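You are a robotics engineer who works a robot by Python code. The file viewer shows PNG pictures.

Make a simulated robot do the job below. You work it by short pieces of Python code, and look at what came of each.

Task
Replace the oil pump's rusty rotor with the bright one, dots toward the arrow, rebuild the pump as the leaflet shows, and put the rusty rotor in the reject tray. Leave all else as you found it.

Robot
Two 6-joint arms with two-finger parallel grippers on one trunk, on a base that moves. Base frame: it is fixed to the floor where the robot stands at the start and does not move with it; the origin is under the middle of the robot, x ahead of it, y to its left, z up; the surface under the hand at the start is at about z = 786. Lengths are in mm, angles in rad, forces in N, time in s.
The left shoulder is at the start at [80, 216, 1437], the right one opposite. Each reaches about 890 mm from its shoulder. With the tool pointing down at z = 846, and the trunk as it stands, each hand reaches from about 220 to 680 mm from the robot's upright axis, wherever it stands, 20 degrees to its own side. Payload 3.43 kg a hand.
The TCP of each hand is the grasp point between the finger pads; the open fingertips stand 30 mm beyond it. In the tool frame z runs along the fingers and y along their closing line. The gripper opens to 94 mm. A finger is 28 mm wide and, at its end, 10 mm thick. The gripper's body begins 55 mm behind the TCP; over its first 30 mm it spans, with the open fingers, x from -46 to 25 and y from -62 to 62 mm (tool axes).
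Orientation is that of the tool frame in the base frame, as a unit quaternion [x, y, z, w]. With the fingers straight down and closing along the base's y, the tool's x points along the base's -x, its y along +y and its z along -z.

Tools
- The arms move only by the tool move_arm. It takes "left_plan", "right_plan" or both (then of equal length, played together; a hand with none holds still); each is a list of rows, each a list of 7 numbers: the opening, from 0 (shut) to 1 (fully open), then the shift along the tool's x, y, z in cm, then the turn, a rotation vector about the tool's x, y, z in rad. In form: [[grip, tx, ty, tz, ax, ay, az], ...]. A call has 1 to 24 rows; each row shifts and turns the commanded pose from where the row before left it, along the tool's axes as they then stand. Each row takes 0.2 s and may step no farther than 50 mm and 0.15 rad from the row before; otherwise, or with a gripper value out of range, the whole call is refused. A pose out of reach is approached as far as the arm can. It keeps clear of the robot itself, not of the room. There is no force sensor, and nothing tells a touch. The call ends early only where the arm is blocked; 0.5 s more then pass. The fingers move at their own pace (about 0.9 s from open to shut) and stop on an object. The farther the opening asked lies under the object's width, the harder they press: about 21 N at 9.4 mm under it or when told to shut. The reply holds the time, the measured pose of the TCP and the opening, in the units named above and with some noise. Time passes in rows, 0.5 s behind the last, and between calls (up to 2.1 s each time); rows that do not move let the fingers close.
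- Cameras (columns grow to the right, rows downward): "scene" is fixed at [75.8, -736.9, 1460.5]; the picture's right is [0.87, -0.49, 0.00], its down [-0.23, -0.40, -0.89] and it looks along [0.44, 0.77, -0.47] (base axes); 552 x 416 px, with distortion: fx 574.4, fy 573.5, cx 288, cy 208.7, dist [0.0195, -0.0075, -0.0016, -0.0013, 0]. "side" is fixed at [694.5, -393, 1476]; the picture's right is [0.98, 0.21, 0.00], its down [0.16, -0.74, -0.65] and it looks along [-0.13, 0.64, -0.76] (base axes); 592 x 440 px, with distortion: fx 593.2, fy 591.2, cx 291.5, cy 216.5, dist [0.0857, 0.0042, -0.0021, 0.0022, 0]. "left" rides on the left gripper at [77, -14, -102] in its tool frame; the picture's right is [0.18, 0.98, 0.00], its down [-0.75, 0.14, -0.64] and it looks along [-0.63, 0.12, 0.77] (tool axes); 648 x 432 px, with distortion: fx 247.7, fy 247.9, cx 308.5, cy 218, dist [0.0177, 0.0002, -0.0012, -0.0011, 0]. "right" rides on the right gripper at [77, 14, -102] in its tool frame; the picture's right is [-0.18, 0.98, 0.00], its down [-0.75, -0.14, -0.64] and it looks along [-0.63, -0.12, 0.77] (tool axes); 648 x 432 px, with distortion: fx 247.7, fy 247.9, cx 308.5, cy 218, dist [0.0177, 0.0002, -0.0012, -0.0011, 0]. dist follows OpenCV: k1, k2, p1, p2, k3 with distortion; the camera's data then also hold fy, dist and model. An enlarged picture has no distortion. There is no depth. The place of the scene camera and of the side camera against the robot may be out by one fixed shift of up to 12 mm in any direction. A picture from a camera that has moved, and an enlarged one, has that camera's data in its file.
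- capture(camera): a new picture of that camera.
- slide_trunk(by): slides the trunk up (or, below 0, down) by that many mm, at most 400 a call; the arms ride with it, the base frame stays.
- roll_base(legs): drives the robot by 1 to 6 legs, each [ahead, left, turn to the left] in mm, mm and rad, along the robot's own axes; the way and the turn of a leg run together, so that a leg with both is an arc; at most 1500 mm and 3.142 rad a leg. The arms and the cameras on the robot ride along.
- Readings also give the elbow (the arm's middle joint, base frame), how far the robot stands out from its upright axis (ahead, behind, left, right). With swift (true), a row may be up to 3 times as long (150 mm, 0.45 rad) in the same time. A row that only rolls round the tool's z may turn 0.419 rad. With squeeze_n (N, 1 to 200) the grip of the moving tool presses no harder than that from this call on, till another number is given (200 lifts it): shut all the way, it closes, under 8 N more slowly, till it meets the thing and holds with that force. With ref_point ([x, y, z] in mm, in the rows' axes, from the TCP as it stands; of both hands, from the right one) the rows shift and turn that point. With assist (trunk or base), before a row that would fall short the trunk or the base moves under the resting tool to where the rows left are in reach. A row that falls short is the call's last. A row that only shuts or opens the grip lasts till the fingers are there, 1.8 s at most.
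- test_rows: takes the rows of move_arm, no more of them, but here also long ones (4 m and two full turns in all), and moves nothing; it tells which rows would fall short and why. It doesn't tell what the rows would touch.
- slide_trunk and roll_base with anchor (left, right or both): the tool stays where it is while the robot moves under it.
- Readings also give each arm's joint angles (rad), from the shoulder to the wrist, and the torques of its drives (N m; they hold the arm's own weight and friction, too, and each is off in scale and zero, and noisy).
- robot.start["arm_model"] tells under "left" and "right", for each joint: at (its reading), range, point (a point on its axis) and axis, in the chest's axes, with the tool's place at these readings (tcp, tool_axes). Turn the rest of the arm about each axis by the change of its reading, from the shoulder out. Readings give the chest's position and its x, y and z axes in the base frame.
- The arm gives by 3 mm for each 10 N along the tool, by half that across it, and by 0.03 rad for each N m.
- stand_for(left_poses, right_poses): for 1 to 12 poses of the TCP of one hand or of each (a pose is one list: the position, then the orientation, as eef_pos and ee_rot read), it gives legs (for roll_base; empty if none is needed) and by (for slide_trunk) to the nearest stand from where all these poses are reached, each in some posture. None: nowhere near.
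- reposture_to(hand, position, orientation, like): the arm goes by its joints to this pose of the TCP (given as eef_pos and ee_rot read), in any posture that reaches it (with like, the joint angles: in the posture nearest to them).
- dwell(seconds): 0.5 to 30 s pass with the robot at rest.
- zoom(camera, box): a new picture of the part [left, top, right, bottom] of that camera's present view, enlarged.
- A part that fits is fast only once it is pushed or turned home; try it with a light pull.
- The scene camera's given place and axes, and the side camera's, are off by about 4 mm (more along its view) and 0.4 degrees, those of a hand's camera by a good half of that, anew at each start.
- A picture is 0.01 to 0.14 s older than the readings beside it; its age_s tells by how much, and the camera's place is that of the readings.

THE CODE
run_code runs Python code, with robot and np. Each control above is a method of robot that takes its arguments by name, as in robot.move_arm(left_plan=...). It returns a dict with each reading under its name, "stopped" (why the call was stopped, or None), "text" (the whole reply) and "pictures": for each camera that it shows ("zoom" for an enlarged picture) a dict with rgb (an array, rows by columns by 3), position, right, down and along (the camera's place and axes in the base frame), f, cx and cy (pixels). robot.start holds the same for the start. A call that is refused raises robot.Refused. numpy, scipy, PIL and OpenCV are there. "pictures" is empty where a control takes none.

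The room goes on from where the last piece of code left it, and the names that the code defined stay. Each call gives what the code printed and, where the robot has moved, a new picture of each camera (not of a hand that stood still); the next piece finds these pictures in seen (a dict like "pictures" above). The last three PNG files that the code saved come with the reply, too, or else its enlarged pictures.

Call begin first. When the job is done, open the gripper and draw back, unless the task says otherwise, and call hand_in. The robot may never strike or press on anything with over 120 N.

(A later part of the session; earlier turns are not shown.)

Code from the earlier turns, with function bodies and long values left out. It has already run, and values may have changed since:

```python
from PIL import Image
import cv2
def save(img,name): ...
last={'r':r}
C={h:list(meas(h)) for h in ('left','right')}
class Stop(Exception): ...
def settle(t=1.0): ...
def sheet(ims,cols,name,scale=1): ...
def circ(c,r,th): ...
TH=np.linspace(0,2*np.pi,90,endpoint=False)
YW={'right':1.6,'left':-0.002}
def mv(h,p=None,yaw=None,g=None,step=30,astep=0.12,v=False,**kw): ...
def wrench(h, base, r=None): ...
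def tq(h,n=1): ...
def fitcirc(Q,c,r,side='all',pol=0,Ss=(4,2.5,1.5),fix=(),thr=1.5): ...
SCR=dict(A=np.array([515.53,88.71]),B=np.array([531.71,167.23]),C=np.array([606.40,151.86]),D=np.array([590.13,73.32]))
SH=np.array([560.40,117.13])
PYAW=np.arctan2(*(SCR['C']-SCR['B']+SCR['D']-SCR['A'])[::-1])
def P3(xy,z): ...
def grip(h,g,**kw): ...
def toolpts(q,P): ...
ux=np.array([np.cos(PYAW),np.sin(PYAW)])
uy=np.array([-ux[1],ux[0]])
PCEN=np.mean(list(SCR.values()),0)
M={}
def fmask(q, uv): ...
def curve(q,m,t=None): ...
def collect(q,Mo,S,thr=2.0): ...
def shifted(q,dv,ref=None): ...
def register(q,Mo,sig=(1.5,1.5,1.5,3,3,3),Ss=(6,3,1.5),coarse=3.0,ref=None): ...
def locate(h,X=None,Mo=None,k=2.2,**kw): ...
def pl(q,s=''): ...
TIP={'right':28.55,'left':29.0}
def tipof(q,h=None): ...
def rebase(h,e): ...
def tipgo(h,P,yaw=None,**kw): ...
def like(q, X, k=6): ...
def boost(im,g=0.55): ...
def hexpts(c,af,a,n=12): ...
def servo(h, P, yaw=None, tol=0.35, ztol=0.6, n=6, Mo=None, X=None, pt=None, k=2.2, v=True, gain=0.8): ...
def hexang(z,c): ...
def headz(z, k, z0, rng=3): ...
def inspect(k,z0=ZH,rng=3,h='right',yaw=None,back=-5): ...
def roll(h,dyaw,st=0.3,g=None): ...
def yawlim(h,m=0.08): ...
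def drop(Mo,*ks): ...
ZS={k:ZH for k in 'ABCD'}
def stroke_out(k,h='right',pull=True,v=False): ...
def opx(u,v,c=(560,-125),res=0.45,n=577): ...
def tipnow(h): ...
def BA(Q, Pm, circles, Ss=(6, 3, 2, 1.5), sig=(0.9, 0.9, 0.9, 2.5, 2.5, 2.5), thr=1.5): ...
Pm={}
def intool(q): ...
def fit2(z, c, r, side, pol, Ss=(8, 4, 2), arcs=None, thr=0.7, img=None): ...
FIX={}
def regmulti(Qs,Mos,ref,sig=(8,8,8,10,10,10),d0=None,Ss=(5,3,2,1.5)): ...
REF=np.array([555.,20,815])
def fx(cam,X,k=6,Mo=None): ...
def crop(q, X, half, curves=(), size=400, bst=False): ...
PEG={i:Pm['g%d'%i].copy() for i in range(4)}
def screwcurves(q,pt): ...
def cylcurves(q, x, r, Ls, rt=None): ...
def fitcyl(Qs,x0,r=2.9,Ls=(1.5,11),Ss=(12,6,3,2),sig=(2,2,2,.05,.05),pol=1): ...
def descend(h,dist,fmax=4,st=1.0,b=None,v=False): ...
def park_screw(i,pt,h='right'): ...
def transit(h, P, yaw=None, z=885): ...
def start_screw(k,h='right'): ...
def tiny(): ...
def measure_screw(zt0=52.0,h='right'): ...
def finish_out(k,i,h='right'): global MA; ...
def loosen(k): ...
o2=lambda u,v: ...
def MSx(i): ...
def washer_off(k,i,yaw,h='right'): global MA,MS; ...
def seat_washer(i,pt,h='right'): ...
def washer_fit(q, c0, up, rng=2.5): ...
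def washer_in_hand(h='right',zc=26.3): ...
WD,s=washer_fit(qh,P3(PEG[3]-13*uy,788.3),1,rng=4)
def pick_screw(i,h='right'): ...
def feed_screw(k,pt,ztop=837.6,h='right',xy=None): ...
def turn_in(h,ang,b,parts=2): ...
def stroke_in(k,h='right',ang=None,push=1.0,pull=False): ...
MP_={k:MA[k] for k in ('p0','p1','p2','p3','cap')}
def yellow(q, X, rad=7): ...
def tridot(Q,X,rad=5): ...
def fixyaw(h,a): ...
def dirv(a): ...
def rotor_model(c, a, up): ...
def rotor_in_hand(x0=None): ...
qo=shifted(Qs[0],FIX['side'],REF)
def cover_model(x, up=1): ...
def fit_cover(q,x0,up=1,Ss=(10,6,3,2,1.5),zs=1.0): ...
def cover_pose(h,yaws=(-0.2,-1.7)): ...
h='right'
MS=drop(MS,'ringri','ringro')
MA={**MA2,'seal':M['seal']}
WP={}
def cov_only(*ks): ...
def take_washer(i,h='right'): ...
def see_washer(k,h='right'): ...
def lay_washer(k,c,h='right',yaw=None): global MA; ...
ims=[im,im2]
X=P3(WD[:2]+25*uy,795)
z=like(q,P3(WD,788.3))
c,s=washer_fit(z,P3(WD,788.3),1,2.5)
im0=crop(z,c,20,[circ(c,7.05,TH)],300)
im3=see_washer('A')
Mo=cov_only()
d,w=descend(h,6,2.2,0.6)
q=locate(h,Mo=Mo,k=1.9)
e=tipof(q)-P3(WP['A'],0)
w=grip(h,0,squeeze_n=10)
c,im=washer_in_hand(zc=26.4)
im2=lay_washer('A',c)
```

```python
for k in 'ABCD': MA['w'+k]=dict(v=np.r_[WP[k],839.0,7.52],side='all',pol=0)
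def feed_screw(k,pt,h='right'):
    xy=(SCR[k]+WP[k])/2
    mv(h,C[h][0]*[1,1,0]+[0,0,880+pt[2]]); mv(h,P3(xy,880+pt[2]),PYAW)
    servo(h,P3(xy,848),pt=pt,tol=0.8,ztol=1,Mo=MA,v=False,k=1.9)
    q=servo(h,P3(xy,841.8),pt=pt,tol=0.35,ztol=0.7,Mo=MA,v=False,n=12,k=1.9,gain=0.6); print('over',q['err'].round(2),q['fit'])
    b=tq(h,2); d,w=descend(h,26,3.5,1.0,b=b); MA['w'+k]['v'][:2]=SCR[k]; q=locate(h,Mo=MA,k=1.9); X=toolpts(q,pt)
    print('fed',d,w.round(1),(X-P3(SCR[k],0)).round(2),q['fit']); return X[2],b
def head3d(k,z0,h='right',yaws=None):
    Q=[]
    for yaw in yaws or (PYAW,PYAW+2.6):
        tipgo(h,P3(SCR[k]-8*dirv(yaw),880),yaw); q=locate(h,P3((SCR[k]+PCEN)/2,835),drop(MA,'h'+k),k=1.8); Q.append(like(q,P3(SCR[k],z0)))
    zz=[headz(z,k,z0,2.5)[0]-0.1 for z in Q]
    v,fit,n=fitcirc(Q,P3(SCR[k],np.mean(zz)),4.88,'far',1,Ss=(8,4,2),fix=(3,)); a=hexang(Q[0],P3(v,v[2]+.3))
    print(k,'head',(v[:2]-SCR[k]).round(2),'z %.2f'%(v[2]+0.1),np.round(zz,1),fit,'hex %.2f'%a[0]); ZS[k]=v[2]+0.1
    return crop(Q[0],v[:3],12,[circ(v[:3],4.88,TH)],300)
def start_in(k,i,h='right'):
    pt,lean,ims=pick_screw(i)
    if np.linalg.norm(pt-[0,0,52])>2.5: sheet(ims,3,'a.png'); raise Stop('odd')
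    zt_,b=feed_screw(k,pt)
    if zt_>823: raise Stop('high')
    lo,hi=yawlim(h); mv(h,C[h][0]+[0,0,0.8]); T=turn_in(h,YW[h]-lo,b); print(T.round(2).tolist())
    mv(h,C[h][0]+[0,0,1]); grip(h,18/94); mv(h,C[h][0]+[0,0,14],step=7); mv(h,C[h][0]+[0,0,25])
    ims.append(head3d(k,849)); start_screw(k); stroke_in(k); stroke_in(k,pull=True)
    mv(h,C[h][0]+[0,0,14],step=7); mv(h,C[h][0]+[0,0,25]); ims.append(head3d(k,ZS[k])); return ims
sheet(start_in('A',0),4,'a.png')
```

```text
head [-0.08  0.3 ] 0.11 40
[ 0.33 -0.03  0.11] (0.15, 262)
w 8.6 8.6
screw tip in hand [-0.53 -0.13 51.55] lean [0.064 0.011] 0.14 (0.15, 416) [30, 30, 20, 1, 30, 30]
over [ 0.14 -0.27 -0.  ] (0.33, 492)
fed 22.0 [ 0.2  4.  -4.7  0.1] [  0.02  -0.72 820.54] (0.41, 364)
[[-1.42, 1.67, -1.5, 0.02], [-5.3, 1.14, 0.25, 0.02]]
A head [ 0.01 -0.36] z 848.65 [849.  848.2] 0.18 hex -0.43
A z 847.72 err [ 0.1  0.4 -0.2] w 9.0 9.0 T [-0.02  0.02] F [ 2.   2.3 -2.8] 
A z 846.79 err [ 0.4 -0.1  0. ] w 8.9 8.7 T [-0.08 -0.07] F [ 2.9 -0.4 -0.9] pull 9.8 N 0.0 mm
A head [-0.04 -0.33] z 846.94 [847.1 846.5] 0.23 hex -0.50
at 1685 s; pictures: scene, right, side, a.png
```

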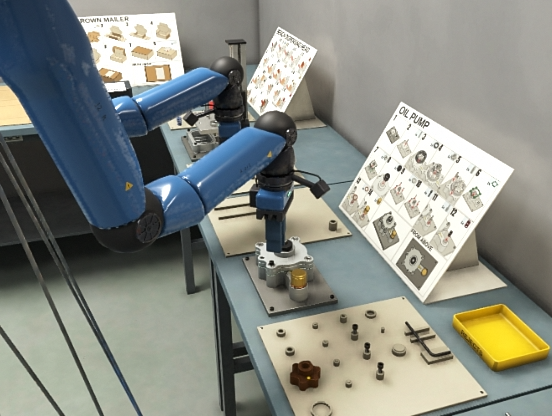

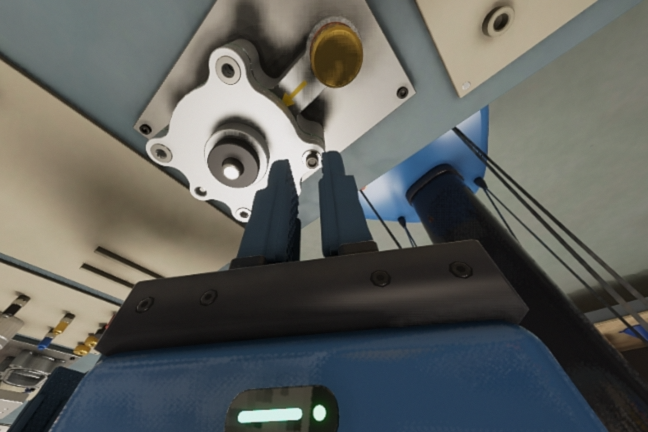

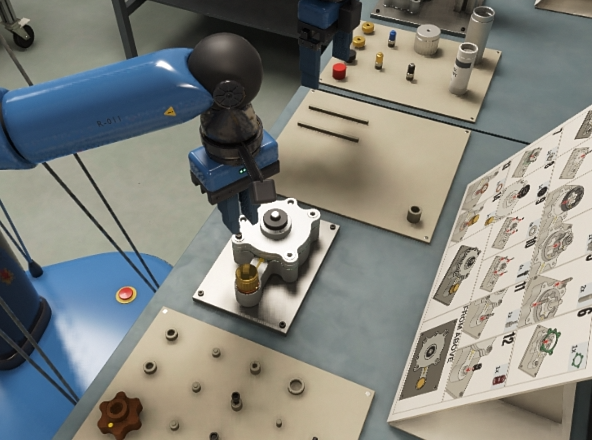

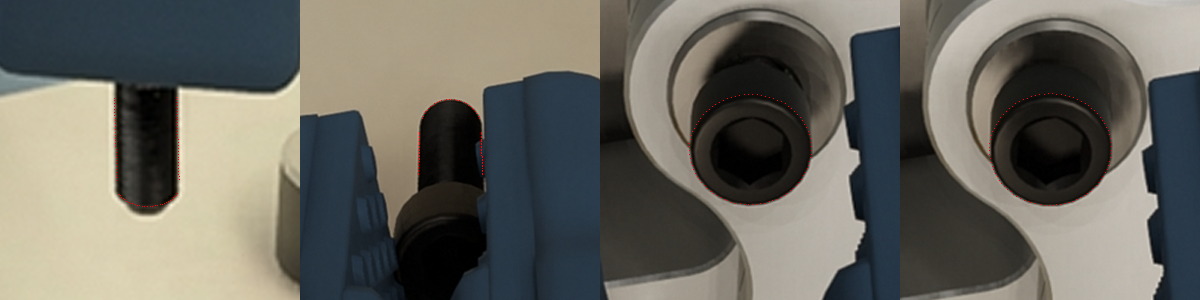

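```python
sheet(start_in('C',1),4,'a.png')
```

```text
head [0.64 0.2 ] 0.11 40
[-0.19 -0.21 -0.47] (0.14, 335)
w 8.8 8.8
screw tip in hand [-0.06  0.47 50.49] lean [ 0.021 -0.008] 0.17 (0.17, 414) [30, 30, 21, 1, 30, 29]
over [-0.32 -0.   -0.2 ] (0.4, 514)
fed 21.0 [ 2.3  0.7 -4.7  0. ] [  0.04   0.09 821.61] (0.44, 429)
[[0.68, 0.21, -1.95, -0.04], [-0.22, 1.25, 2.07, -0.04]]
C head [-0.18 -0.19] z 849.02 [848.8 849.8] 0.3 hex 0.26
C z 848.09 err [-0.   0.1  0. ] w 8.4 8.4 T [-0.02 -0.01] F [ 0.6  0.3 -2.7] 
C z 847.16 err [0.3 0.4 0.4] w 9.3 9.2 T [-0.01  0.05] F [-2.   0.4 -2.1] pull 5.7 N 0.7 mm
C head [-0.17 -0.22] z 847.21 [847.1 847.3] 0.29 hex 0.11
at 1775 s; pictures: scene, right, side, a.png
```

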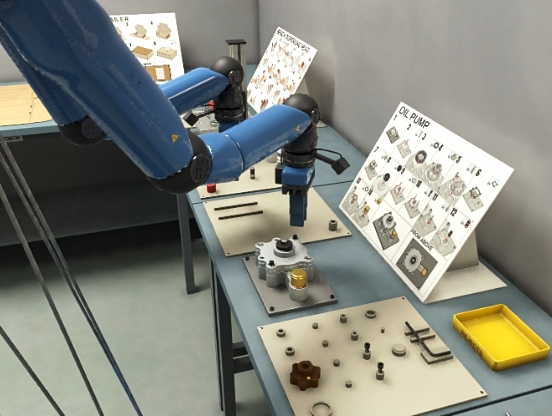

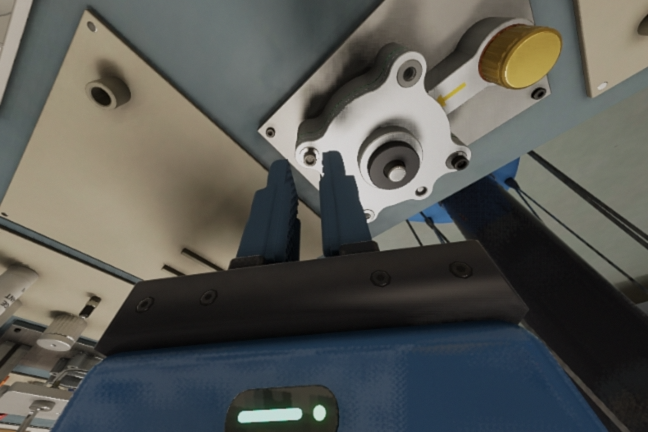

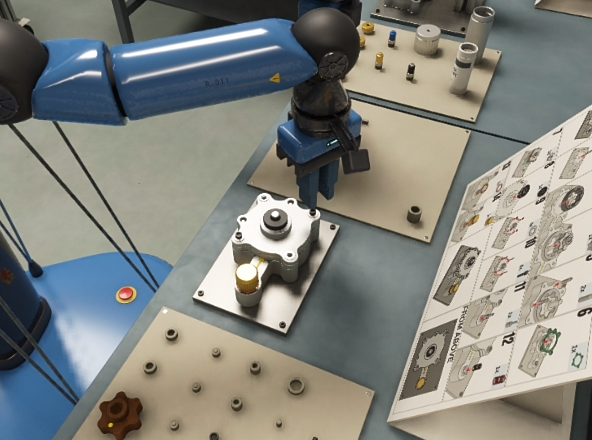

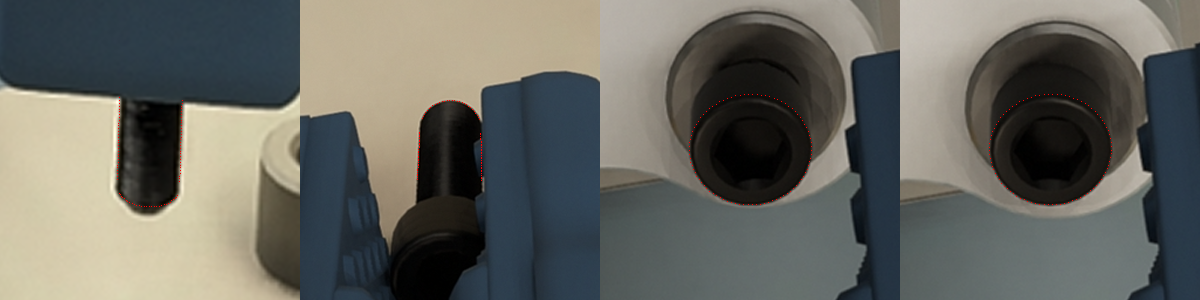

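```python
ims=start_in('B',2); sheet(ims,4,'a.png')
ims+=start_in('D',3); sheet(ims,4,'a.png')
```

```text
head [-0.2  -0.38] 0.14 40
[-0.27  0.25  0.02] (0.16, 200)
w 8.7 8.6
screw tip in hand [-1.27 -0.07 51.19] lean [0.068 0.013] 0.16 (0.18, 412) [30, 30, 19, 1, 30, 30]
over [0.2  0.11 0.05] (0.35, 407)
fed 22.0 [ 2.3  1.6 -4.6  0. ] [  0.36  -0.68 821.16] (0.29, 312)
[[-0.35, -1.31, -3.49, -0.04], [-5.45, -1.26, -1.04, -0.02]]
B head [ 0.05 -0.08] z 849.15 [849.2 848.8] 0.31 hex -0.31
B z 848.22 err [ 0.3 -0.4 -0.1] w 8.9 8.8 T [0.02 0.03] F [ 0.6  0.6 -3.6] 
B z 847.29 err [ 0.1  0.2 -0.5] w 8.8 7.9 T [-0.    0.02] F [ 0.3  1.  -3.7] pull 5.4 N 0.0 mm
B head [ 0.07 -0.11] z 847.28 [847.4 847. ] 0.32 hex -0.31
head [0.03 0.34] 0.11 40
[ 0.25  0.11 -0.21] (0.27, 199)
w 8.3 8.3
screw tip in hand [ 0.48 -0.3  52.1 ] lean [0.022 0.019] 0.13 (0.18, 423) [30, 30, 20, 15, 30, 30]
over [0.17 0.26 0.27] (0.3, 365)
fed 23.0 [ 1.7  0.8 -4.4  0.1] [ -0.19  -0.63 820.98] (0.25, 308)
[[-1.49, 1.39, -2.4, -0.04], [-3.42, 2.88, -2.08, -0.04]]
D head [ 0.23 -0.33] z 848.95 [849.5 848.1] 0.25 hex 0.47
D z 848.02 err [ 0.4 -0.1  0.3] w 8.9 8.7 T [ 0.02 -0.03] F [-3.6 -0.5  0.5] 
D z 847.09 err [-0.1  0.3  0.4] w 8.5 7.9 T [-0.02  0.03] F [-1.8  1.8 -0.6] pull 7.9 N 0.0 mm
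D head [ 0.16 -0.27] z 847.28 [847.7 846.6] 0.21 hex -0.52
at 1955 s; pictures: scene, right, side, a.png
```

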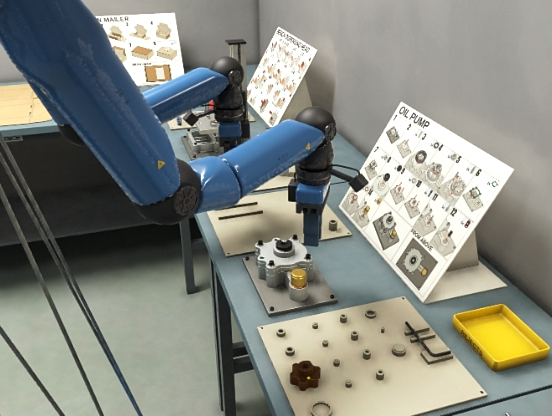

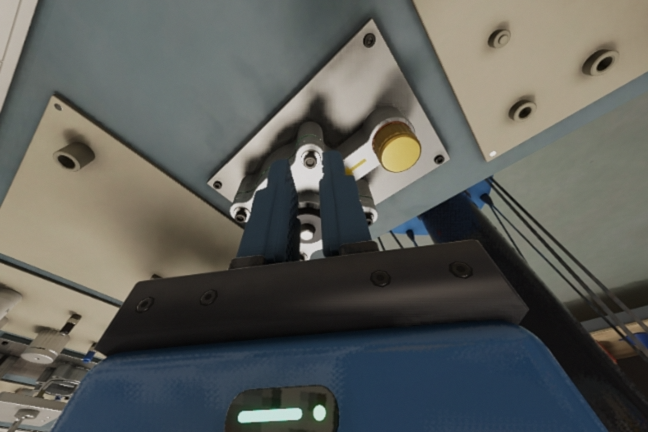

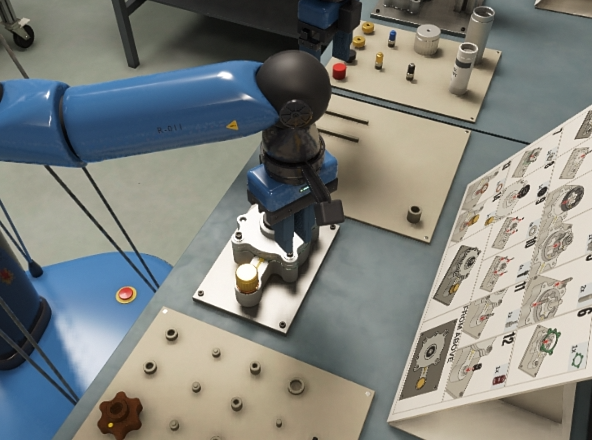

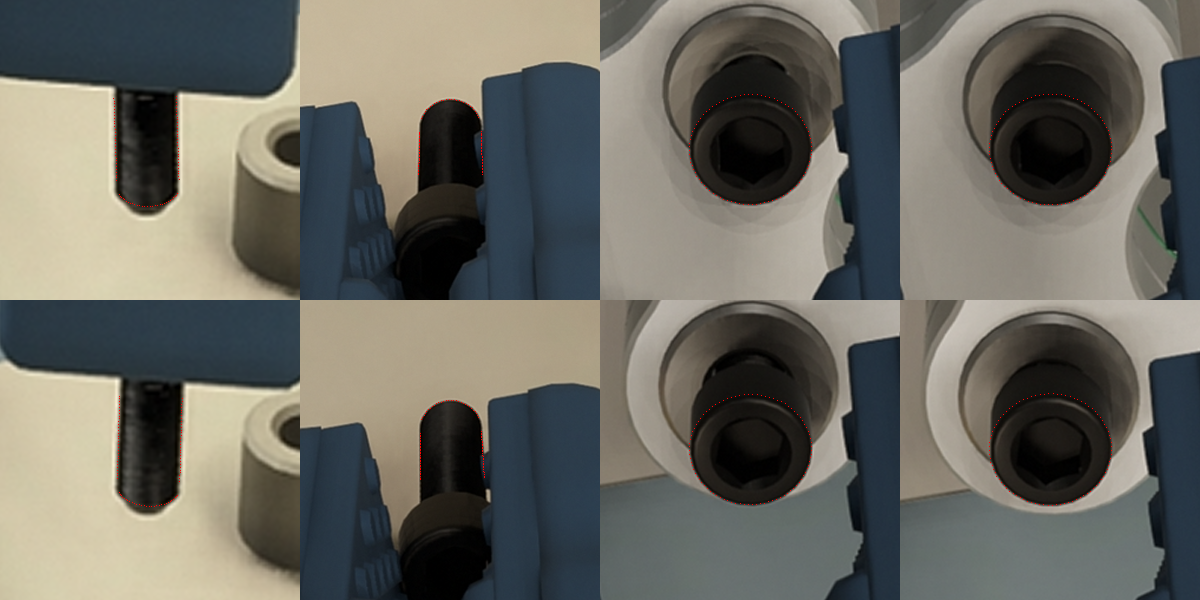

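```python
def tighten(k,h='right',st=0.35,stop=0.105,extra=3,zg=840.5):
    lo,hi=yawlim(h); roll(h,hi-YW[h],0.4); roll(h,-0.15)
    q=servo(h,P3(SCR[k],zg),tol=0.45,ztol=0.4,Mo=MA,v=False,k=1.9,n=10,gain=0.6)
    b=tq(h,2); w0=grip(h,0); log=[]; cnt=0; y0=YW[h]
    while YW[h]-st>lo:
        roll(h,-st,0.18); t=last['r'][h+'_joint torques'][6]-b[6]; log.append((round(y0-YW[h],1),round(t,2),last['r'][h+'_grip_width']))
        if t>stop: cnt+=1
        if cnt>=extra: break
    print(k,'err',q['err'].round(1),'w0',w0,' '.join('%.1f:%.2f/%.1f'%l for l in log)); grip(h,18/94)
    return cnt
def up(h='right'): mv(h,C[h][0]+[0,0,14],step=7); mv(h,C[h][0]+[0,0,25])
start_screw('A'); stroke_in('A'); tighten('A'); up(); im=head3d('A',845.3); save(im,'a.png')
```

```text
A z 846.01 err [0.1 0.2 0. ] w 8.9 8.8 T [0.01 0.01] F [-0.8  1.6 -2.4] 
A err [ 0.  -0.2  0.4] w0 8.4 0.4:-0.01/8.4 0.7:0.01/8.4 1.1:0.02/8.4 1.4:0.03/8.4 1.8:-0.06/8.3 2.1:0.01/8.3 2.5:0.01/8.3 2.8:0.00/8.3 3.2:0.03/8.3 3.5:0.00/8.3 3.9:0.03/8.3 4.2:0.04/8.4 4.6:0.03/8.5 4.9:0.06/9.1 5.2:0.06/9.1 5.6:0.06/9.2
A head [ 0.18 -0.37] z 845.44 [846.  844.6] 0.19 hex 0.02
at 2003 s; pictures: scene, right, side, a.png
```

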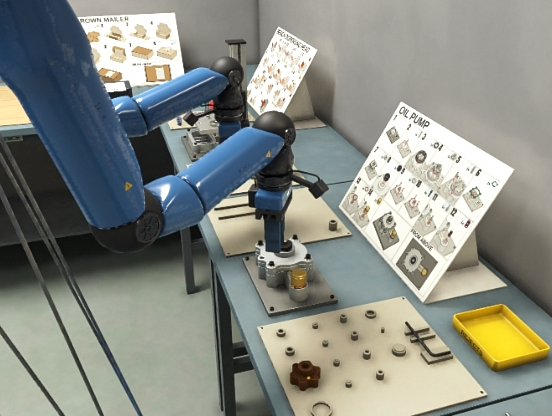

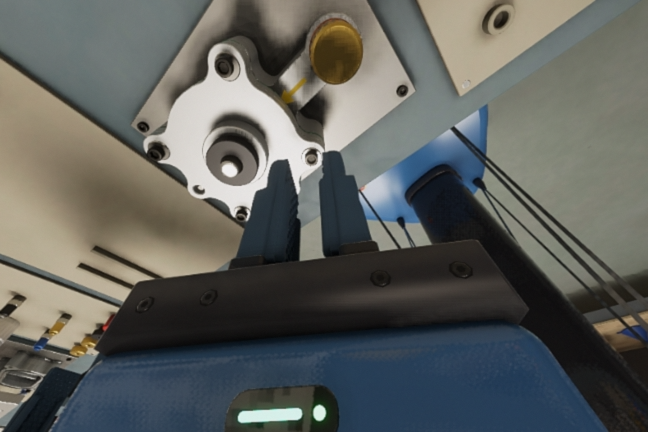

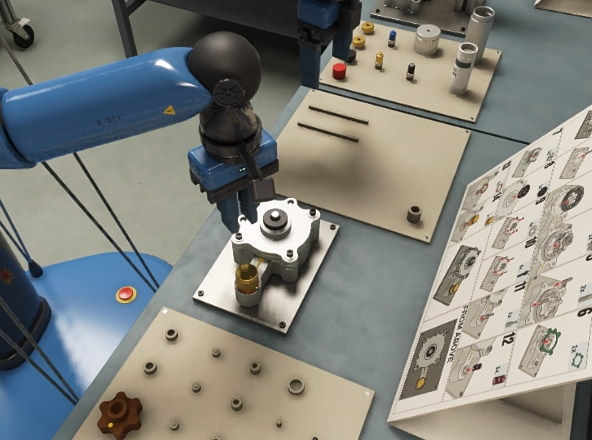

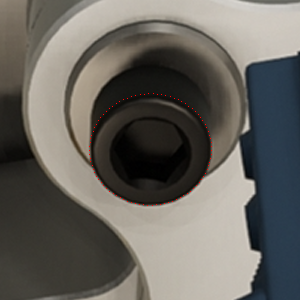

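```python
ims=[]
for k in 'CBD':
    start_screw(k); stroke_in(k); tighten(k,stop=0.09,extra=2); up(); ims.append(head3d(k,845.5))
sheet(ims,3,'a.png')
```

```text
C z 846.28 err [ 0.4  0.3 -0.3] w 7.9 7.8 T [0.02 0.03] F [-0.6 -1.7 -2.9] 
C err [-0.2  0.2  0.2] w0 9.0 0.4:-0.00/9.0 0.7:0.01/9.0 1.1:-0.00/9.0 1.4:0.03/9.0 1.8:-0.00/9.0 2.1:-0.00/8.9 2.5:0.01/8.9 2.8:-0.00/9.0 3.2:-0.00/8.9 3.5:-0.02/8.6 3.9:0.04/8.9 4.2:0.01/8.8 4.6:0.07/8.8 4.9:0.07/8.9 5.2:0.07/8.8 5.6:0.03/9.1
C head [-0.12 -0.08] z 845.57 [845.4 845.5] 0.18 hex 0.23
B z 846.35 err [ 0.  -0.1 -0.4] w 9.0 9.0 T [-0.05 -0.06] F [-0.4 -0.8 -3.4] 
B err [-0.2 -0.3  0.2] w0 8.5 0.4:0.03/8.5 0.7:0.03/8.5 1.1:0.04/8.5 1.4:0.05/8.5 1.8:0.06/8.5 2.1:0.07/8.5 2.5:0.05/8.5 2.8:0.06/8.5 3.2:0.06/8.4 3.5:0.06/8.4 3.9:0.08/8.4 4.2:0.07/8.5 4.6:0.14/8.5 4.9:0.11/8.8
B head [-0.03 -0.17] z 845.68 [845.7 845.8] 0.27 hex -0.25
D z 846.35 err [-0.1  0.1 -0.5] w 8.7 9.1 T [ 0.04 -0.03] F [ 3.7 -0.3 -4.5] 
D err [ 0.1  0.4 -0.3] w0 8.5 0.4:0.00/8.5 0.7:-0.01/8.5 1.1:0.00/8.5 1.4:0.02/8.5 1.8:0.02/8.5 2.1:0.00/8.5 2.4:-0.02/8.5 2.8:0.00/8.5 3.2:0.00/8.5 3.5:0.02/8.5 3.9:0.03/8.5 4.2:0.07/8.5 4.6:0.05/8.5 4.9:0.06/8.8 5.2:0.06/9.0 5.6:0.03/9.0
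D head [ 0.03 -0.1 ] z 845.66 [845.7 845.4] 0.37 hex 0.22
at 2143 s; pictures: scene, right, side, a.png
```

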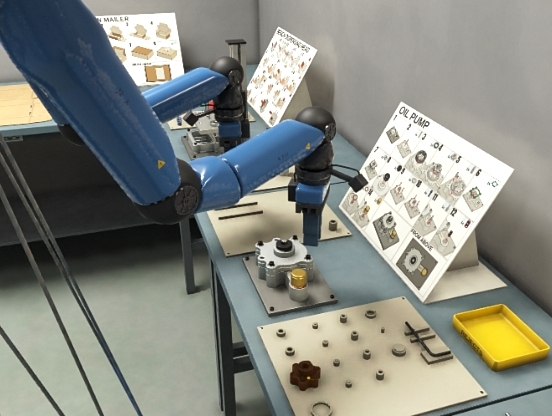

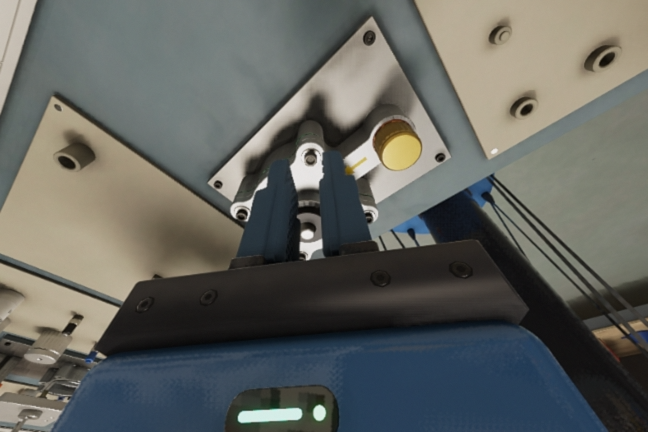

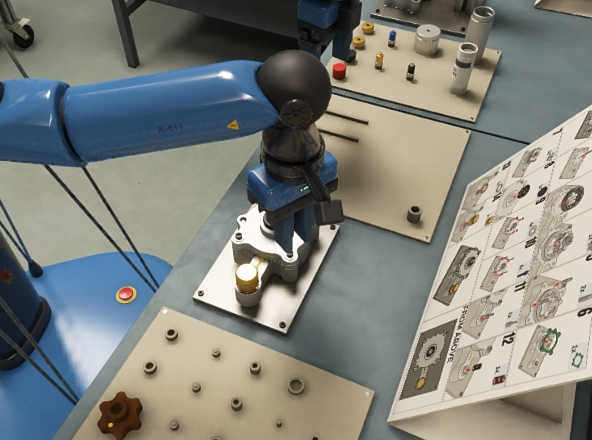

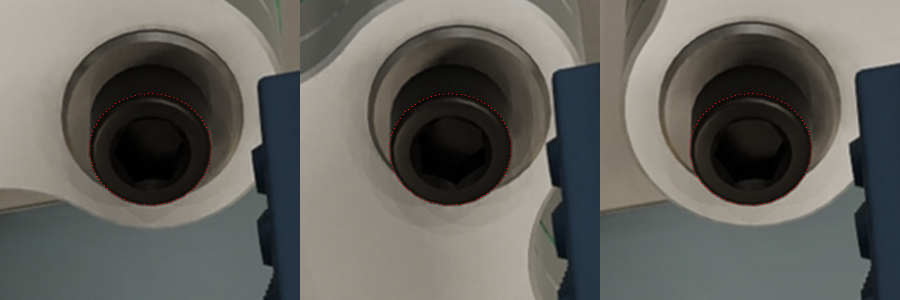

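```python
def hexof(k,h='right'):
    tipgo(h,P3(SCR[k]+22*ux,878),PYAW); q=locate(h,P3((SCR[k]+PCEN)/2,835),MA,k=1.8); z=like(q,P3(SCR[k],845.4))
    c,fit,n=fit2(z,P3(SCR[k],ZS[k]-.1),4.88,'far',1,Ss=(8,4,2)); return hexang(z,c+[0,0,.3])[0]
def flat_stroke(k,a,maxang=2.0,h='right',zg=840.3):
    yaw=a+np.pi/3*np.round((0.75-a)/(np.pi/3))
    tipgo(h,P3(SCR[k],878),yaw); servo(h,P3(SCR[k],851),tol=1,ztol=1.2,Mo=MA,v=False,k=1.9)
    q=servo(h,P3(SCR[k],zg),tol=0.45,ztol=0.4,Mo=MA,v=False,k=1.9,n=10,gain=0.6)
    b=tq(h,2); w0=grip(h,0); log=[]; y0=YW[h]
    while y0-YW[h]<maxang-1e-6:
        roll(h,-0.2,0.1); t=last['r'][h+'_joint torques'][6]-b[6]; w=last['r'][h+'_grip_width']; log.append('%.2f/%.1f'%(t,w))
        if w>w0+0.5 and w>8.55: break
    tot=y0-YW[h]; grip(h,18/94); up(); a2=hexof(k)
    da=(a-a2+0.08)%(np.pi/3)-0.08; n=np.floor((tot+0.1-da)/(np.pi/3)); da+=max(n,0)*np.pi/3
    print(k,'w0',w0,' '.join(log),'| hand %.1f screw %.2f hex %.2f'%(tot,da,a2)); ZS[k]-=da/2/np.pi
    return a2,da
HX={}
a=hexof('A'); print(a)
for n in range(4):
    a,da=flat_stroke('A',a)
    if da<0.1: break
HX['A']=a; save(head3d('A',845.2),'a.png')
```

```text
0.05125491511610625
A w0 8.5 0.06/8.6 0.08/9.4 | hand 0.4 screw 0.09 hex -0.04
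A head [-0.01 -0.44] z 845.40 [845.9 845.2] 0.2 hex -0.06
at 2169 s; pictures: scene, right, side, a.png
```

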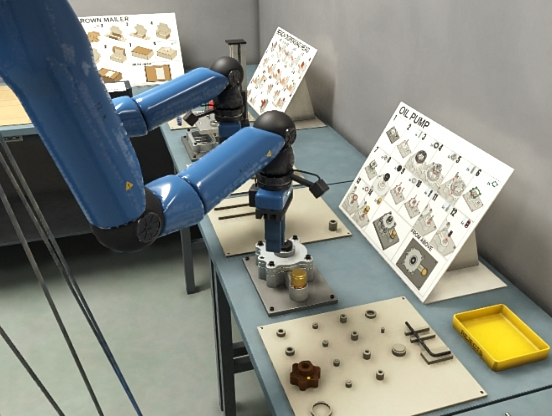

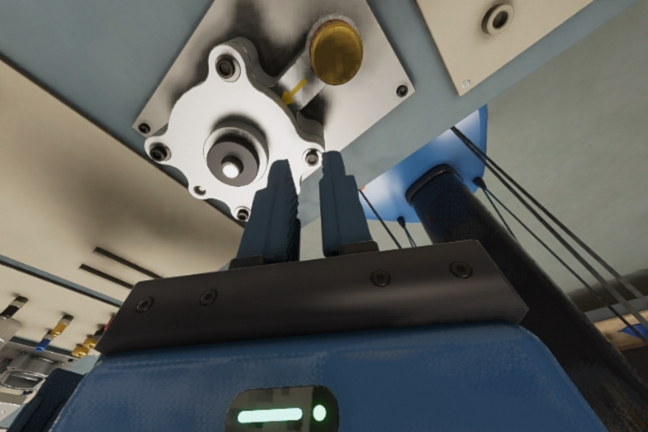

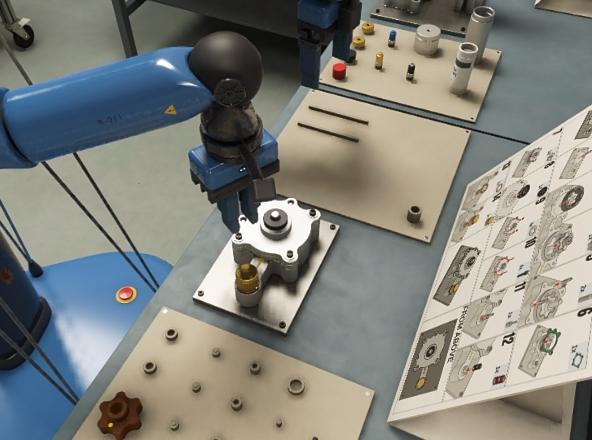

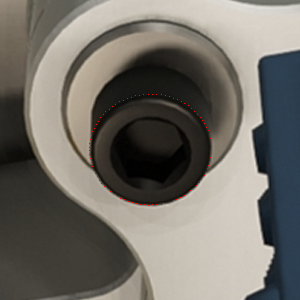

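```python
import os,glob
fs=sorted(glob.glob('*zoom*')); print(len(fs),[f for f in fs if int(f.split('_')[0])<32])
tipgo(h,[590,-230,930],0.0); settle(0.5)
new_side=robot.zoom(camera='side',box=[190,180,350,340])['pictures']['zoom']
old_side=dict(new_side,rgb=np.array(Image.open('003_zoom.png').convert('RGB')))
qn=fx('side',P3(PCEN,830),k=4)
def headfit_fixed(q,k):
    q=dict(q); q.pop('g',None); q.pop('blue',None); return headz(q,k,845.2,1.5)[0].round(2)
ims=[]
for a in (old_side,new_side):
    a=shifted(a,FIX['side'],REF); print([headfit_fixed(a,k) for k in 'ABCD'])
    ims+=[crop(a,P3(SCR[k],842),11,[circ(P3(SCR[k],844.9),4.88,TH[::2]),circ(P3(SCR[k],839),7.52,TH[::2])],300) for k in 'ABCD']
sheet(ims,4,'a.png')
```

```text
0 []
Traceback (most recent call last):
  File "code94", line 6, in <module>
    old_side=dict(new_side,rgb=np.array(Image.open('003_zoom.png').convert('RGB')))
                                        ~~~~~~~~~~^^^^^^^^^^^^^^^^
FileNotFoundError: [Errno 2] No such file or directory: '003_zoom.png'
at 2174 s; pictures: scene, right, side, 4334_zoom.png
```

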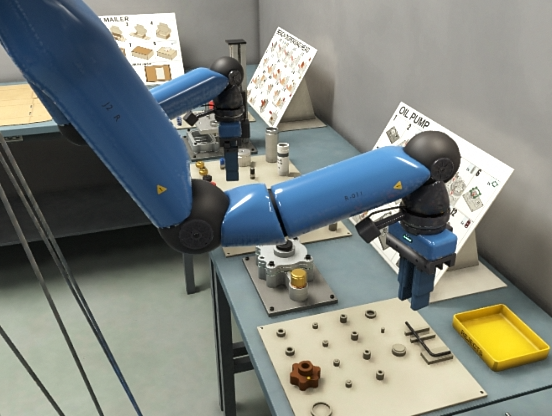

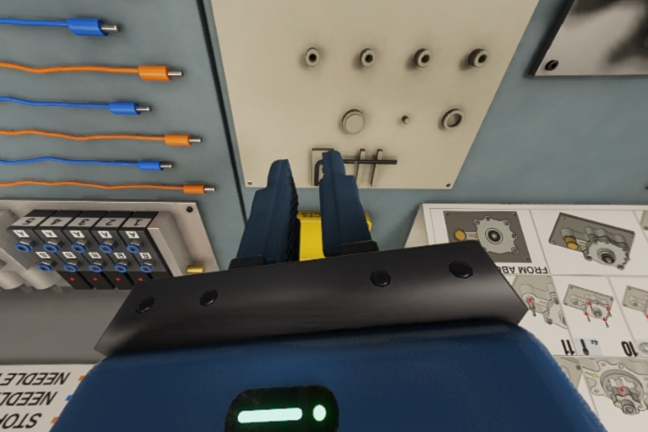

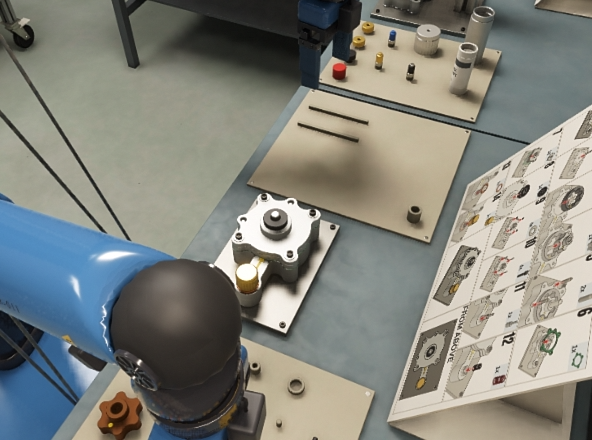

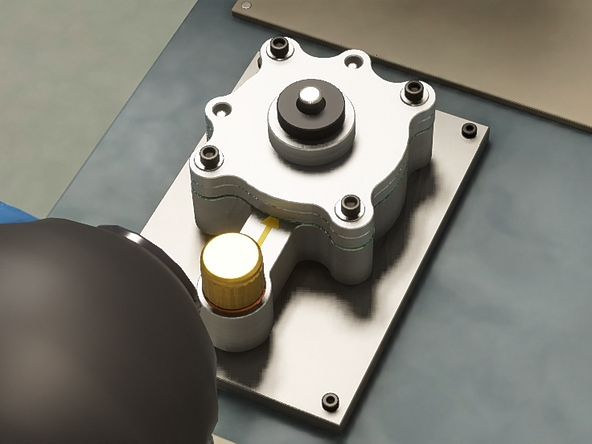

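```python
qn=fx('side',P3(PCEN,830),k=4); print(qo['cx'],qn['cx'],qo['cy'],qn['cy'])
ims=[]
def shift_between(a,b,X,half):
    A=crop(a,X,half,size=120).astype(np.float32).mean(2); B=crop(b,X,half,size=120).astype(np.float32).mean(2)
    Wm=np.eye(2,3,dtype=np.float32); cc,Wm=cv2.findTransformECC(A,B,Wm,cv2.MOTION_TRANSLATION,(3,100,1e-6),None,5); return (Wm[:,2]*half/60).round(2)
for k in 'BCD':
    print(k,[fit2(a,P3(SCR[k],844.9),4.88,'far',1,Ss=(4,2,1.5))[0][:2]-SCR[k] for a in (qo,qn)],'head shift',shift_between(qo,qn,P3(SCR[k],845.5),4.0))
print('plate screw',shift_between(qo,qn,M['p0']['v'][:3],6),'d1',shift_between(qo,qn,M['d1']['v'][:3],7),'d2',shift_between(qo,qn,M['d2']['v'][:3],7),'seal',shift_between(qo,qn,P3(SH+14*uy,860),6))
for a in (qo,qn):
    ims+=[crop(a,P3(SCR[k],842),11,[circ(P3(SCR[k],844.9),4.88,TH[::2]),circ(P3(SCR[k],839),7.52,TH[::2])],300) for k in 'ABCD']
sheet(ims,4,'a.png')
```

```text
366.1 366.1 175.7 175.7
B [array([ 0.57 , -1.299]), array([ 0.524, -1.14 ])] head shift [-0.03 -0.11]
C [array([ 0.105, -1.362]), array([ 0.152, -1.277])] head shift [-0.03 -0.1 ]
D [array([-0.283,  0.267]), array([-0.286,  0.31 ])] head shift [ 0.   -0.04]
plate screw [0.   0.01] d1 [ 0.32 -0.32] d2 [ 0.4 -0.2] seal [ 0.28 -0.23]
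at 2174 s; pictures: a.png
```

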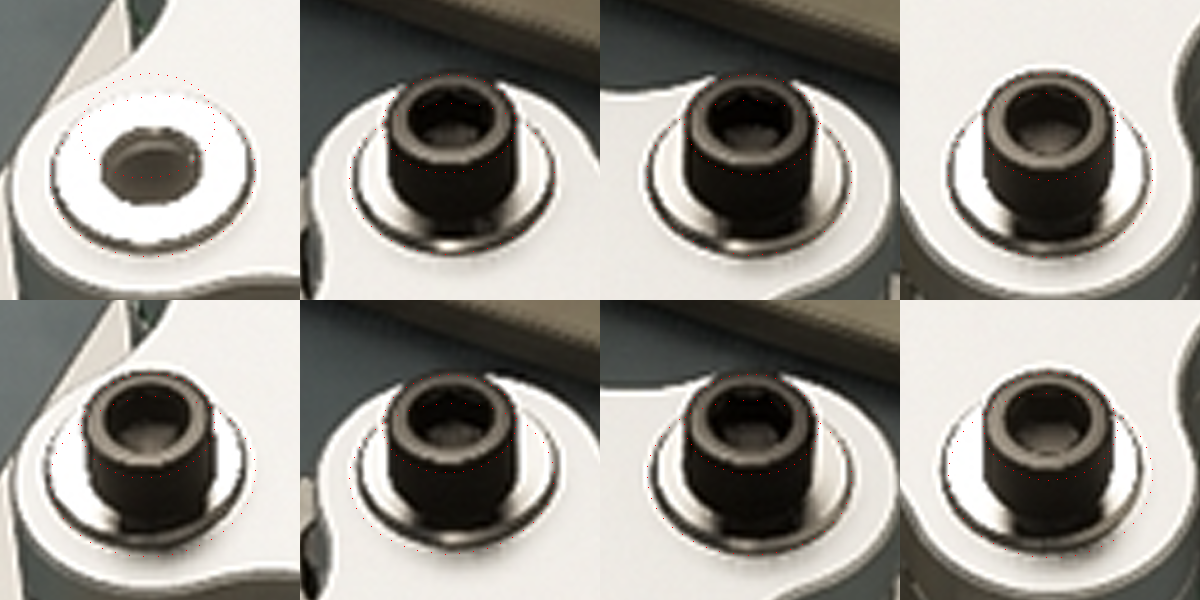

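```python
def flat_stroke(k,a,maxang=1.0,h='right',zg=840.2,lead=0.15):
    yaw=a+np.pi/3*np.round((0.3-a)/(np.pi/3))+lead
    tipgo(h,P3(SCR[k],878),yaw); servo(h,P3(SCR[k],851),tol=1,ztol=1.2,Mo=MA,v=False,k=1.9)
    q=servo(h,P3(SCR[k],zg),tol=0.4,ztol=0.4,Mo=MA,v=False,k=1.9,n=10,gain=0.6)
    b=tq(h,2); w0=grip(h,0); log=[]; y0=YW[h]
    while y0-YW[h]<maxang-1e-6:
        roll(h,-0.1,0.1); t=last['r'][h+'_joint torques'][6]-b[6]; w=last['r'][h+'_grip_width']; log.append('%.2f/%.1f'%(t,w))
    tot=y0-YW[h]; f=wrench(h,b); grip(h,18/94); up(); a2=hexof(k)
    da=(a-a2+0.06)%(np.pi/3)-0.06
    print(k,'w0',w0,' '.join(log),'F',f[:3].round(1),'| hand %.1f screw %.2f hex %.2f'%(tot,da,a2)); ZS[k]-=da/2/np.pi
    return a2,da
transit(h,SCR['A'],PYAW,z=885)
a=hexof('A'); print(a)
for n in range(3):
    a,da=flat_stroke('A',a,0.9)
HX['A']=a; tiny()
```

```text
-0.03334527051247915
A w0 8.3 0.03/7.7 0.07/7.7 0.10/7.7 0.12/7.7 0.13/7.7 0.10/7.8 0.11/8.2 0.06/8.6 0.06/8.6 F [ 0.6  0.  -2.1] | hand 0.9 screw 0.34 hex -0.38
A w0 8.7 0.06/8.6 0.08/8.6 0.09/8.7 0.09/8.8 0.12/8.9 0.09/8.9 0.07/9.2 0.02/9.1 0.05/9.1 F [ 0.7  2.9 -1.7] | hand 0.9 screw 0.02 hex -0.40
A w0 8.9 0.05/8.4 0.10/8.4 0.11/8.5 0.08/9.2 0.13/9.3 0.13/9.3 0.13/9.3 0.09/9.3 0.06/9.3 F [-1.5  0.7  2.3] | hand 0.9 screw 0.03 hex -0.43
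at 2219 s; pictures: scene, right, side, t.png
```

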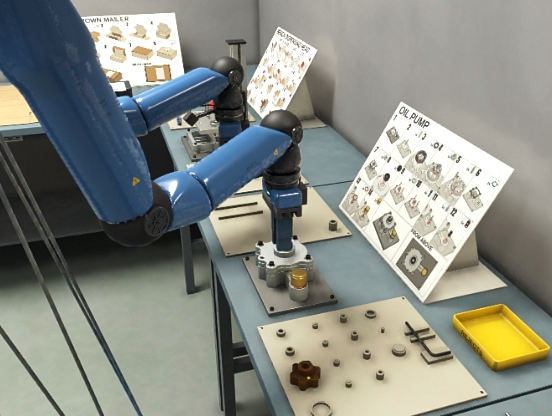

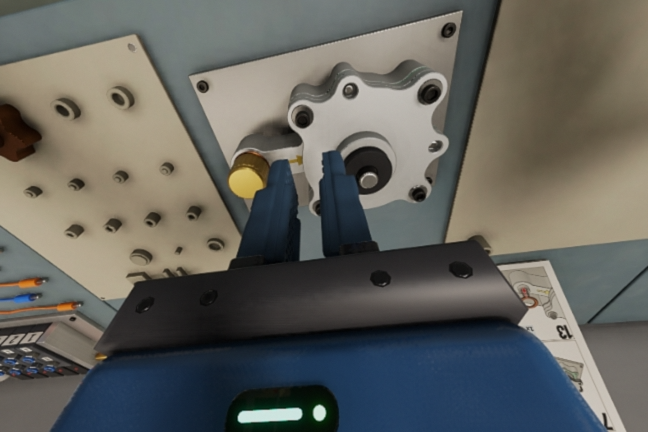

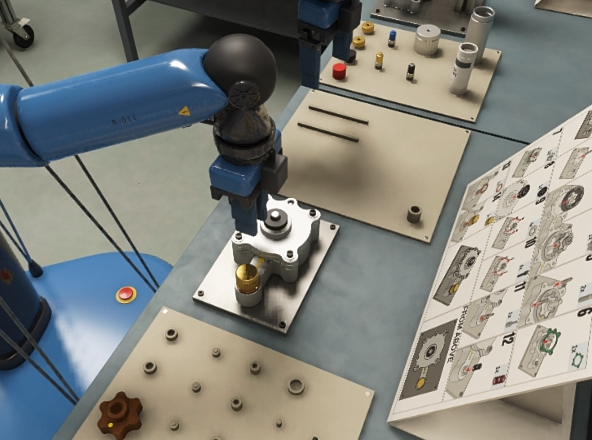

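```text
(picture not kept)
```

```python
def gauge():
    tipgo(h,[590,-230,930],0.0); settle(0.5); R_=[]
    for n in range(3):
        qn=fx('side',P3(PCEN,830),k=4); R_.append([shift_between(qo,qn,P3(SCR[k],845.5),4.0)[1] for k in 'BCD'])
    print('heads lower than at the start by (mm)',dict(zip('BCD',(np.mean(R_,0)/0.68).round(2))),'cover',shift_between(qo,qn,M['d1']['v'][:3],7),shift_between(qo,qn,M['d2']['v'][:3],7))
    transit(h,[570,0],PYAW,z=885)
for k in 'CBD':
    a=hexof(k); print(k,a); tot=0; miss=0
    for n in range(6):
        a,da=flat_stroke(k,a,0.9); tot+=da; miss=miss+1 if da<0.08 else 0
        if miss>=2: break
    HX[k]=a; print('total',tot)
gauge(); tiny()
```

```text
C 0.22511892307812575
C w0 8.5 0.07/8.4 0.02/8.4 0.11/8.5 0.11/8.8 0.11/8.9 0.08/9.1 0.11/9.1 0.12/9.2 0.07/9.1 F [ 0.8  0.3 -2.1] | hand 0.9 screw 0.12 hex 0.10
C w0 8.6 0.07/8.5 0.07/8.5 0.08/8.5 0.11/8.6 0.05/8.7 0.07/8.7 0.12/8.8 0.12/8.8 0.12/8.8 F [ 0.1 -0.1 -0.2] | hand 0.9 screw 0.28 hex -0.17
C w0 8.4 0.04/7.8 0.12/7.8 0.12/7.9 0.12/7.9 0.12/7.9 0.11/8.0 0.12/8.1 0.12/8.5 0.10/8.6 F [ 1.6  3.  -2.3] | hand 0.9 screw 0.45 hex 0.42
C w0 8.6 0.08/8.5 0.11/8.5 0.10/8.6 0.08/8.8 0.08/8.9 0.11/9.1 0.08/9.1 -0.00/9.1 0.07/9.1 F [ 1.  -3.4 -1.5] | hand 0.9 screw 0.02 hex 0.40
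C w0 8.5 0.05/8.4 0.08/8.4 0.08/8.5 0.07/8.9 0.09/9.0 0.09/9.0 0.06/9.3 0.08/9.2 0.02/9.2 F [ 0.2  0.3 -1.9] | hand 0.9 screw 0.02 hex 0.38
total 0.8955769078238262
B -0.2273377365151893
B w0 8.8 0.02/8.7 0.06/8.7 0.05/8.7 0.09/8.7 0.08/8.7 0.07/8.7 -0.05/8.8 0.06/8.8 0.10/8.9 F [-0.3 -1.9  2.5] | hand 0.9 screw 0.55 hex 0.27
B w0 8.7 0.08/8.6 0.09/8.6 0.10/8.2 0.11/8.2 0.06/8.2 0.09/8.2 0.08/8.2 0.11/8.2 0.14/8.2 F [-1.8  1.8 -3.3] | hand 0.9 screw 0.66 hex -0.39
B w0 8.7 0.04/8.6 0.07/8.6 0.06/8.7 0.06/8.6 0.08/8.7 0.04/8.7 0.07/8.7 0.07/8.9 0.04/8.9 F [-1.5  1.7  1.6] | hand 0.9 screw 0.22 hex 0.44
B w0 8.7 0.07/8.6 0.08/8.6 0.10/8.7 0.12/8.7 0.12/8.8 0.14/8.9 0.10/8.9 0.10/8.9 0.10/8.9 F [ 0.1 -0.7 -1.6] | hand 0.9 screw 0.09 hex 0.34
B w0 8.5 0.05/8.4 -0.00/8.4 0.05/8.5 0.08/9.0 0.08/9.1 0.10/9.0 0.09/9.1 0.04/9.0 0.02/9.0 F [-1.2  1.7  2.7] | hand 0.9 screw 0.03 hex 0.31
B w0 8.3 0.01/8.2 0.05/8.2 0.09/8.3 0.08/8.7 0.07/8.8 0.06/8.8 0.03/9.2 0.01/9.1 -0.01/9.1 F [-1.  -5.   0.4] | hand 0.9 screw 0.03 hex 0.28
total 1.5852041998980388
D 0.20782214825262268
D w0 8.6 0.09/8.5 0.04/8.5 0.09/8.6 0.09/9.1 0.10/9.2 0.08/9.2 0.06/9.2 0.05/9.2 -0.01/9.2 F [-0.9  1.2  0.4] | hand 0.9 screw 0.05 hex 0.16
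D w0 8.5 0.05/8.4 0.10/8.4 0.06/8.5 0.08/8.7 0.07/8.8 0.08/8.8 0.08/8.9 -0.03/8.8 0.02/8.8 F [-1.4  1.2  2.3] | hand 0.9 screw 0.05 hex 0.10
total 0.1038298415982819
heads lower than at the start by (mm) {'B': np.float32(0.06), 'C': np.float32(0.01), 'D': np.float32(-0.03)} cover [0.21 0.13] [0.32 0.28]
at 2424 s; pictures: scene, right, side, t.png
```

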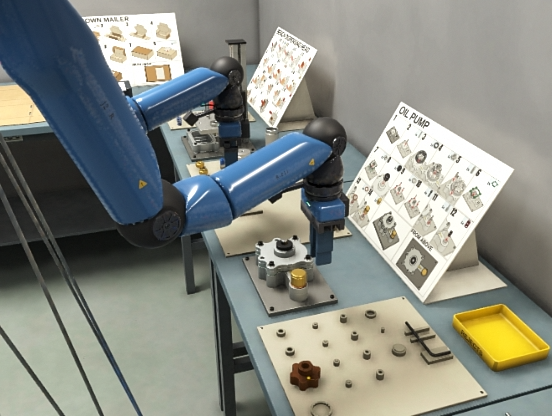

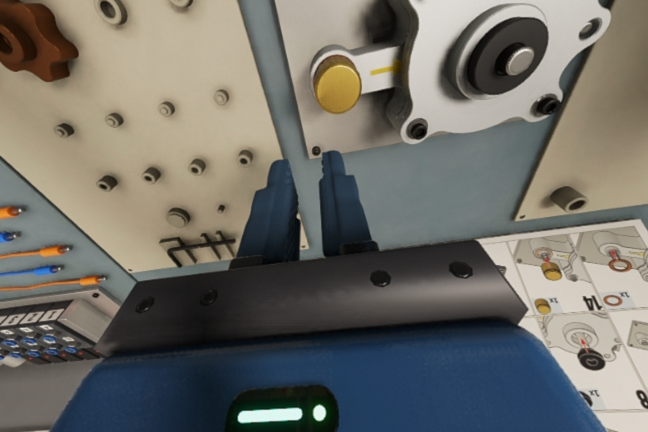

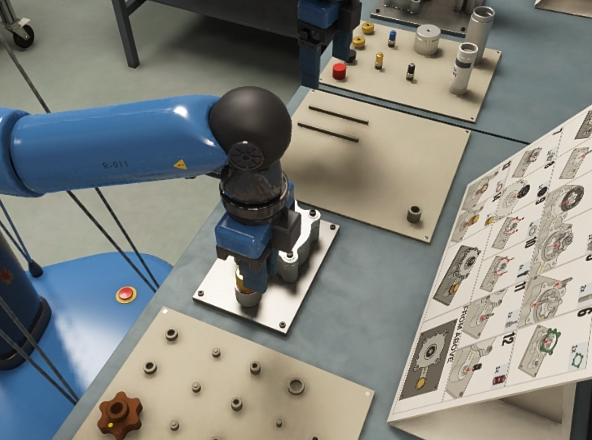

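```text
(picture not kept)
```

```python
def best_stroke(k,a,ang=0.8,h='right',zg=840.2):
    base=a+np.pi/3*np.round((0.0-a)/(np.pi/3))
    tipgo(h,P3(SCR[k],878),base); servo(h,P3(SCR[k],851),tol=1,ztol=1.2,Mo=MA,v=False,k=1.9)
    servo(h,P3(SCR[k],zg),tol=0.5,ztol=0.5,Mo=MA,v=False,k=1.9,n=8,gain=0.6); W={}
    for n in (-1,0,1):
        roll(h,base+n*np.pi/3-YW[h]); W[YW[h]]=grip(h,0); grip(h,18/94)
    y=min(W,key=W.get); roll(h,y+0.08-YW[h])
    servo(h,P3(SCR[k],zg),tol=0.4,ztol=0.4,Mo=MA,v=False,k=1.9,n=10,gain=0.6)
    b=tq(h,2); w0=grip(h,0); log=[]; y0=YW[h]
    while y0-YW[h]<ang-1e-6:
        roll(h,-0.1,0.1); t=last['r'][h+'_joint torques'][6]-b[6]; w=last['r'][h+'_grip_width']; log.append('%.2f/%.1f'%(t,w))
    grip(h,18/94); up(); a2=hexof(k); da=(a-a2+0.06)%(np.pi/3)-0.06
    print(k,list(W.values()),'w0',w0,' '.join(log),'| screw %.2f hex %.2f'%(da,a2)); return a2,da
for k in 'DACB':
    HX[k],da=best_stroke(k,HX[k])
gauge(); tiny()
```

```text
D [13.4, 13.8, 8.5] w0 8.5 0.07/8.5 0.09/8.6 0.05/8.8 0.09/8.9 0.06/9.2 0.07/9.2 0.03/9.3 0.04/9.2 | screw 0.05 hex 0.05
A [8.7, 8.6, 8.6] w0 8.5 0.08/8.5 0.09/8.6 0.03/8.8 0.06/9.0 0.10/9.0 0.10/9.0 0.09/9.0 0.05/9.0 | screw 0.03 hex -0.45
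C [8.8, 8.8, 8.3] w0 8.4 0.08/8.4 0.08/8.5 0.08/8.7 0.08/8.8 0.11/9.1 0.05/9.2 0.09/9.2 0.02/9.0 | screw 0.03 hex 0.35
B [8.4, 8.8, 7.8] w0 8.4 0.04/8.3 0.09/8.4 0.05/8.8 0.07/9.2 -0.06/9.1 0.05/9.3 0.03/9.3 0.01/9.1 | screw 0.03 hex 0.25
heads lower than at the start by (mm) {'B': np.float32(0.06), 'C': np.float32(0.01), 'D': np.float32(-0.03)} cover [0.17 0.15] [0.28 0.3 ]
at 2533 s; pictures: scene, side, t.png
```

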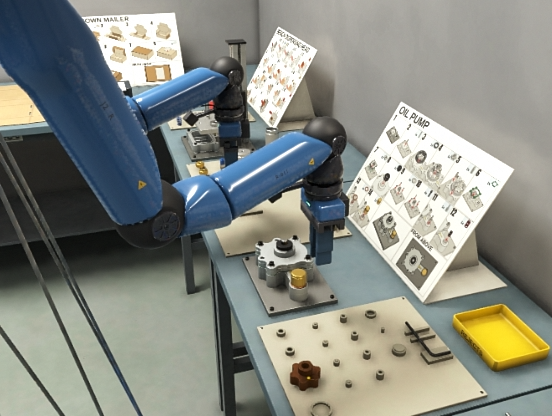

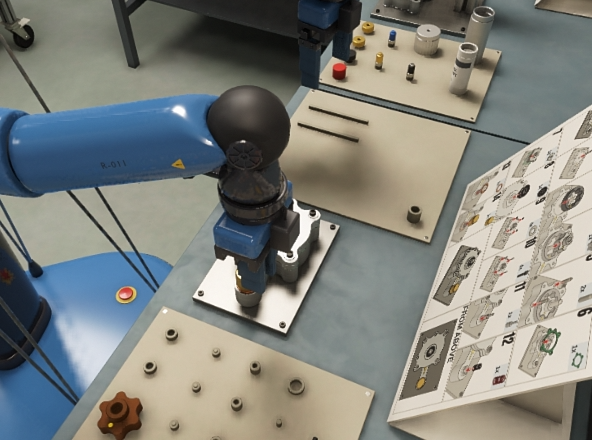

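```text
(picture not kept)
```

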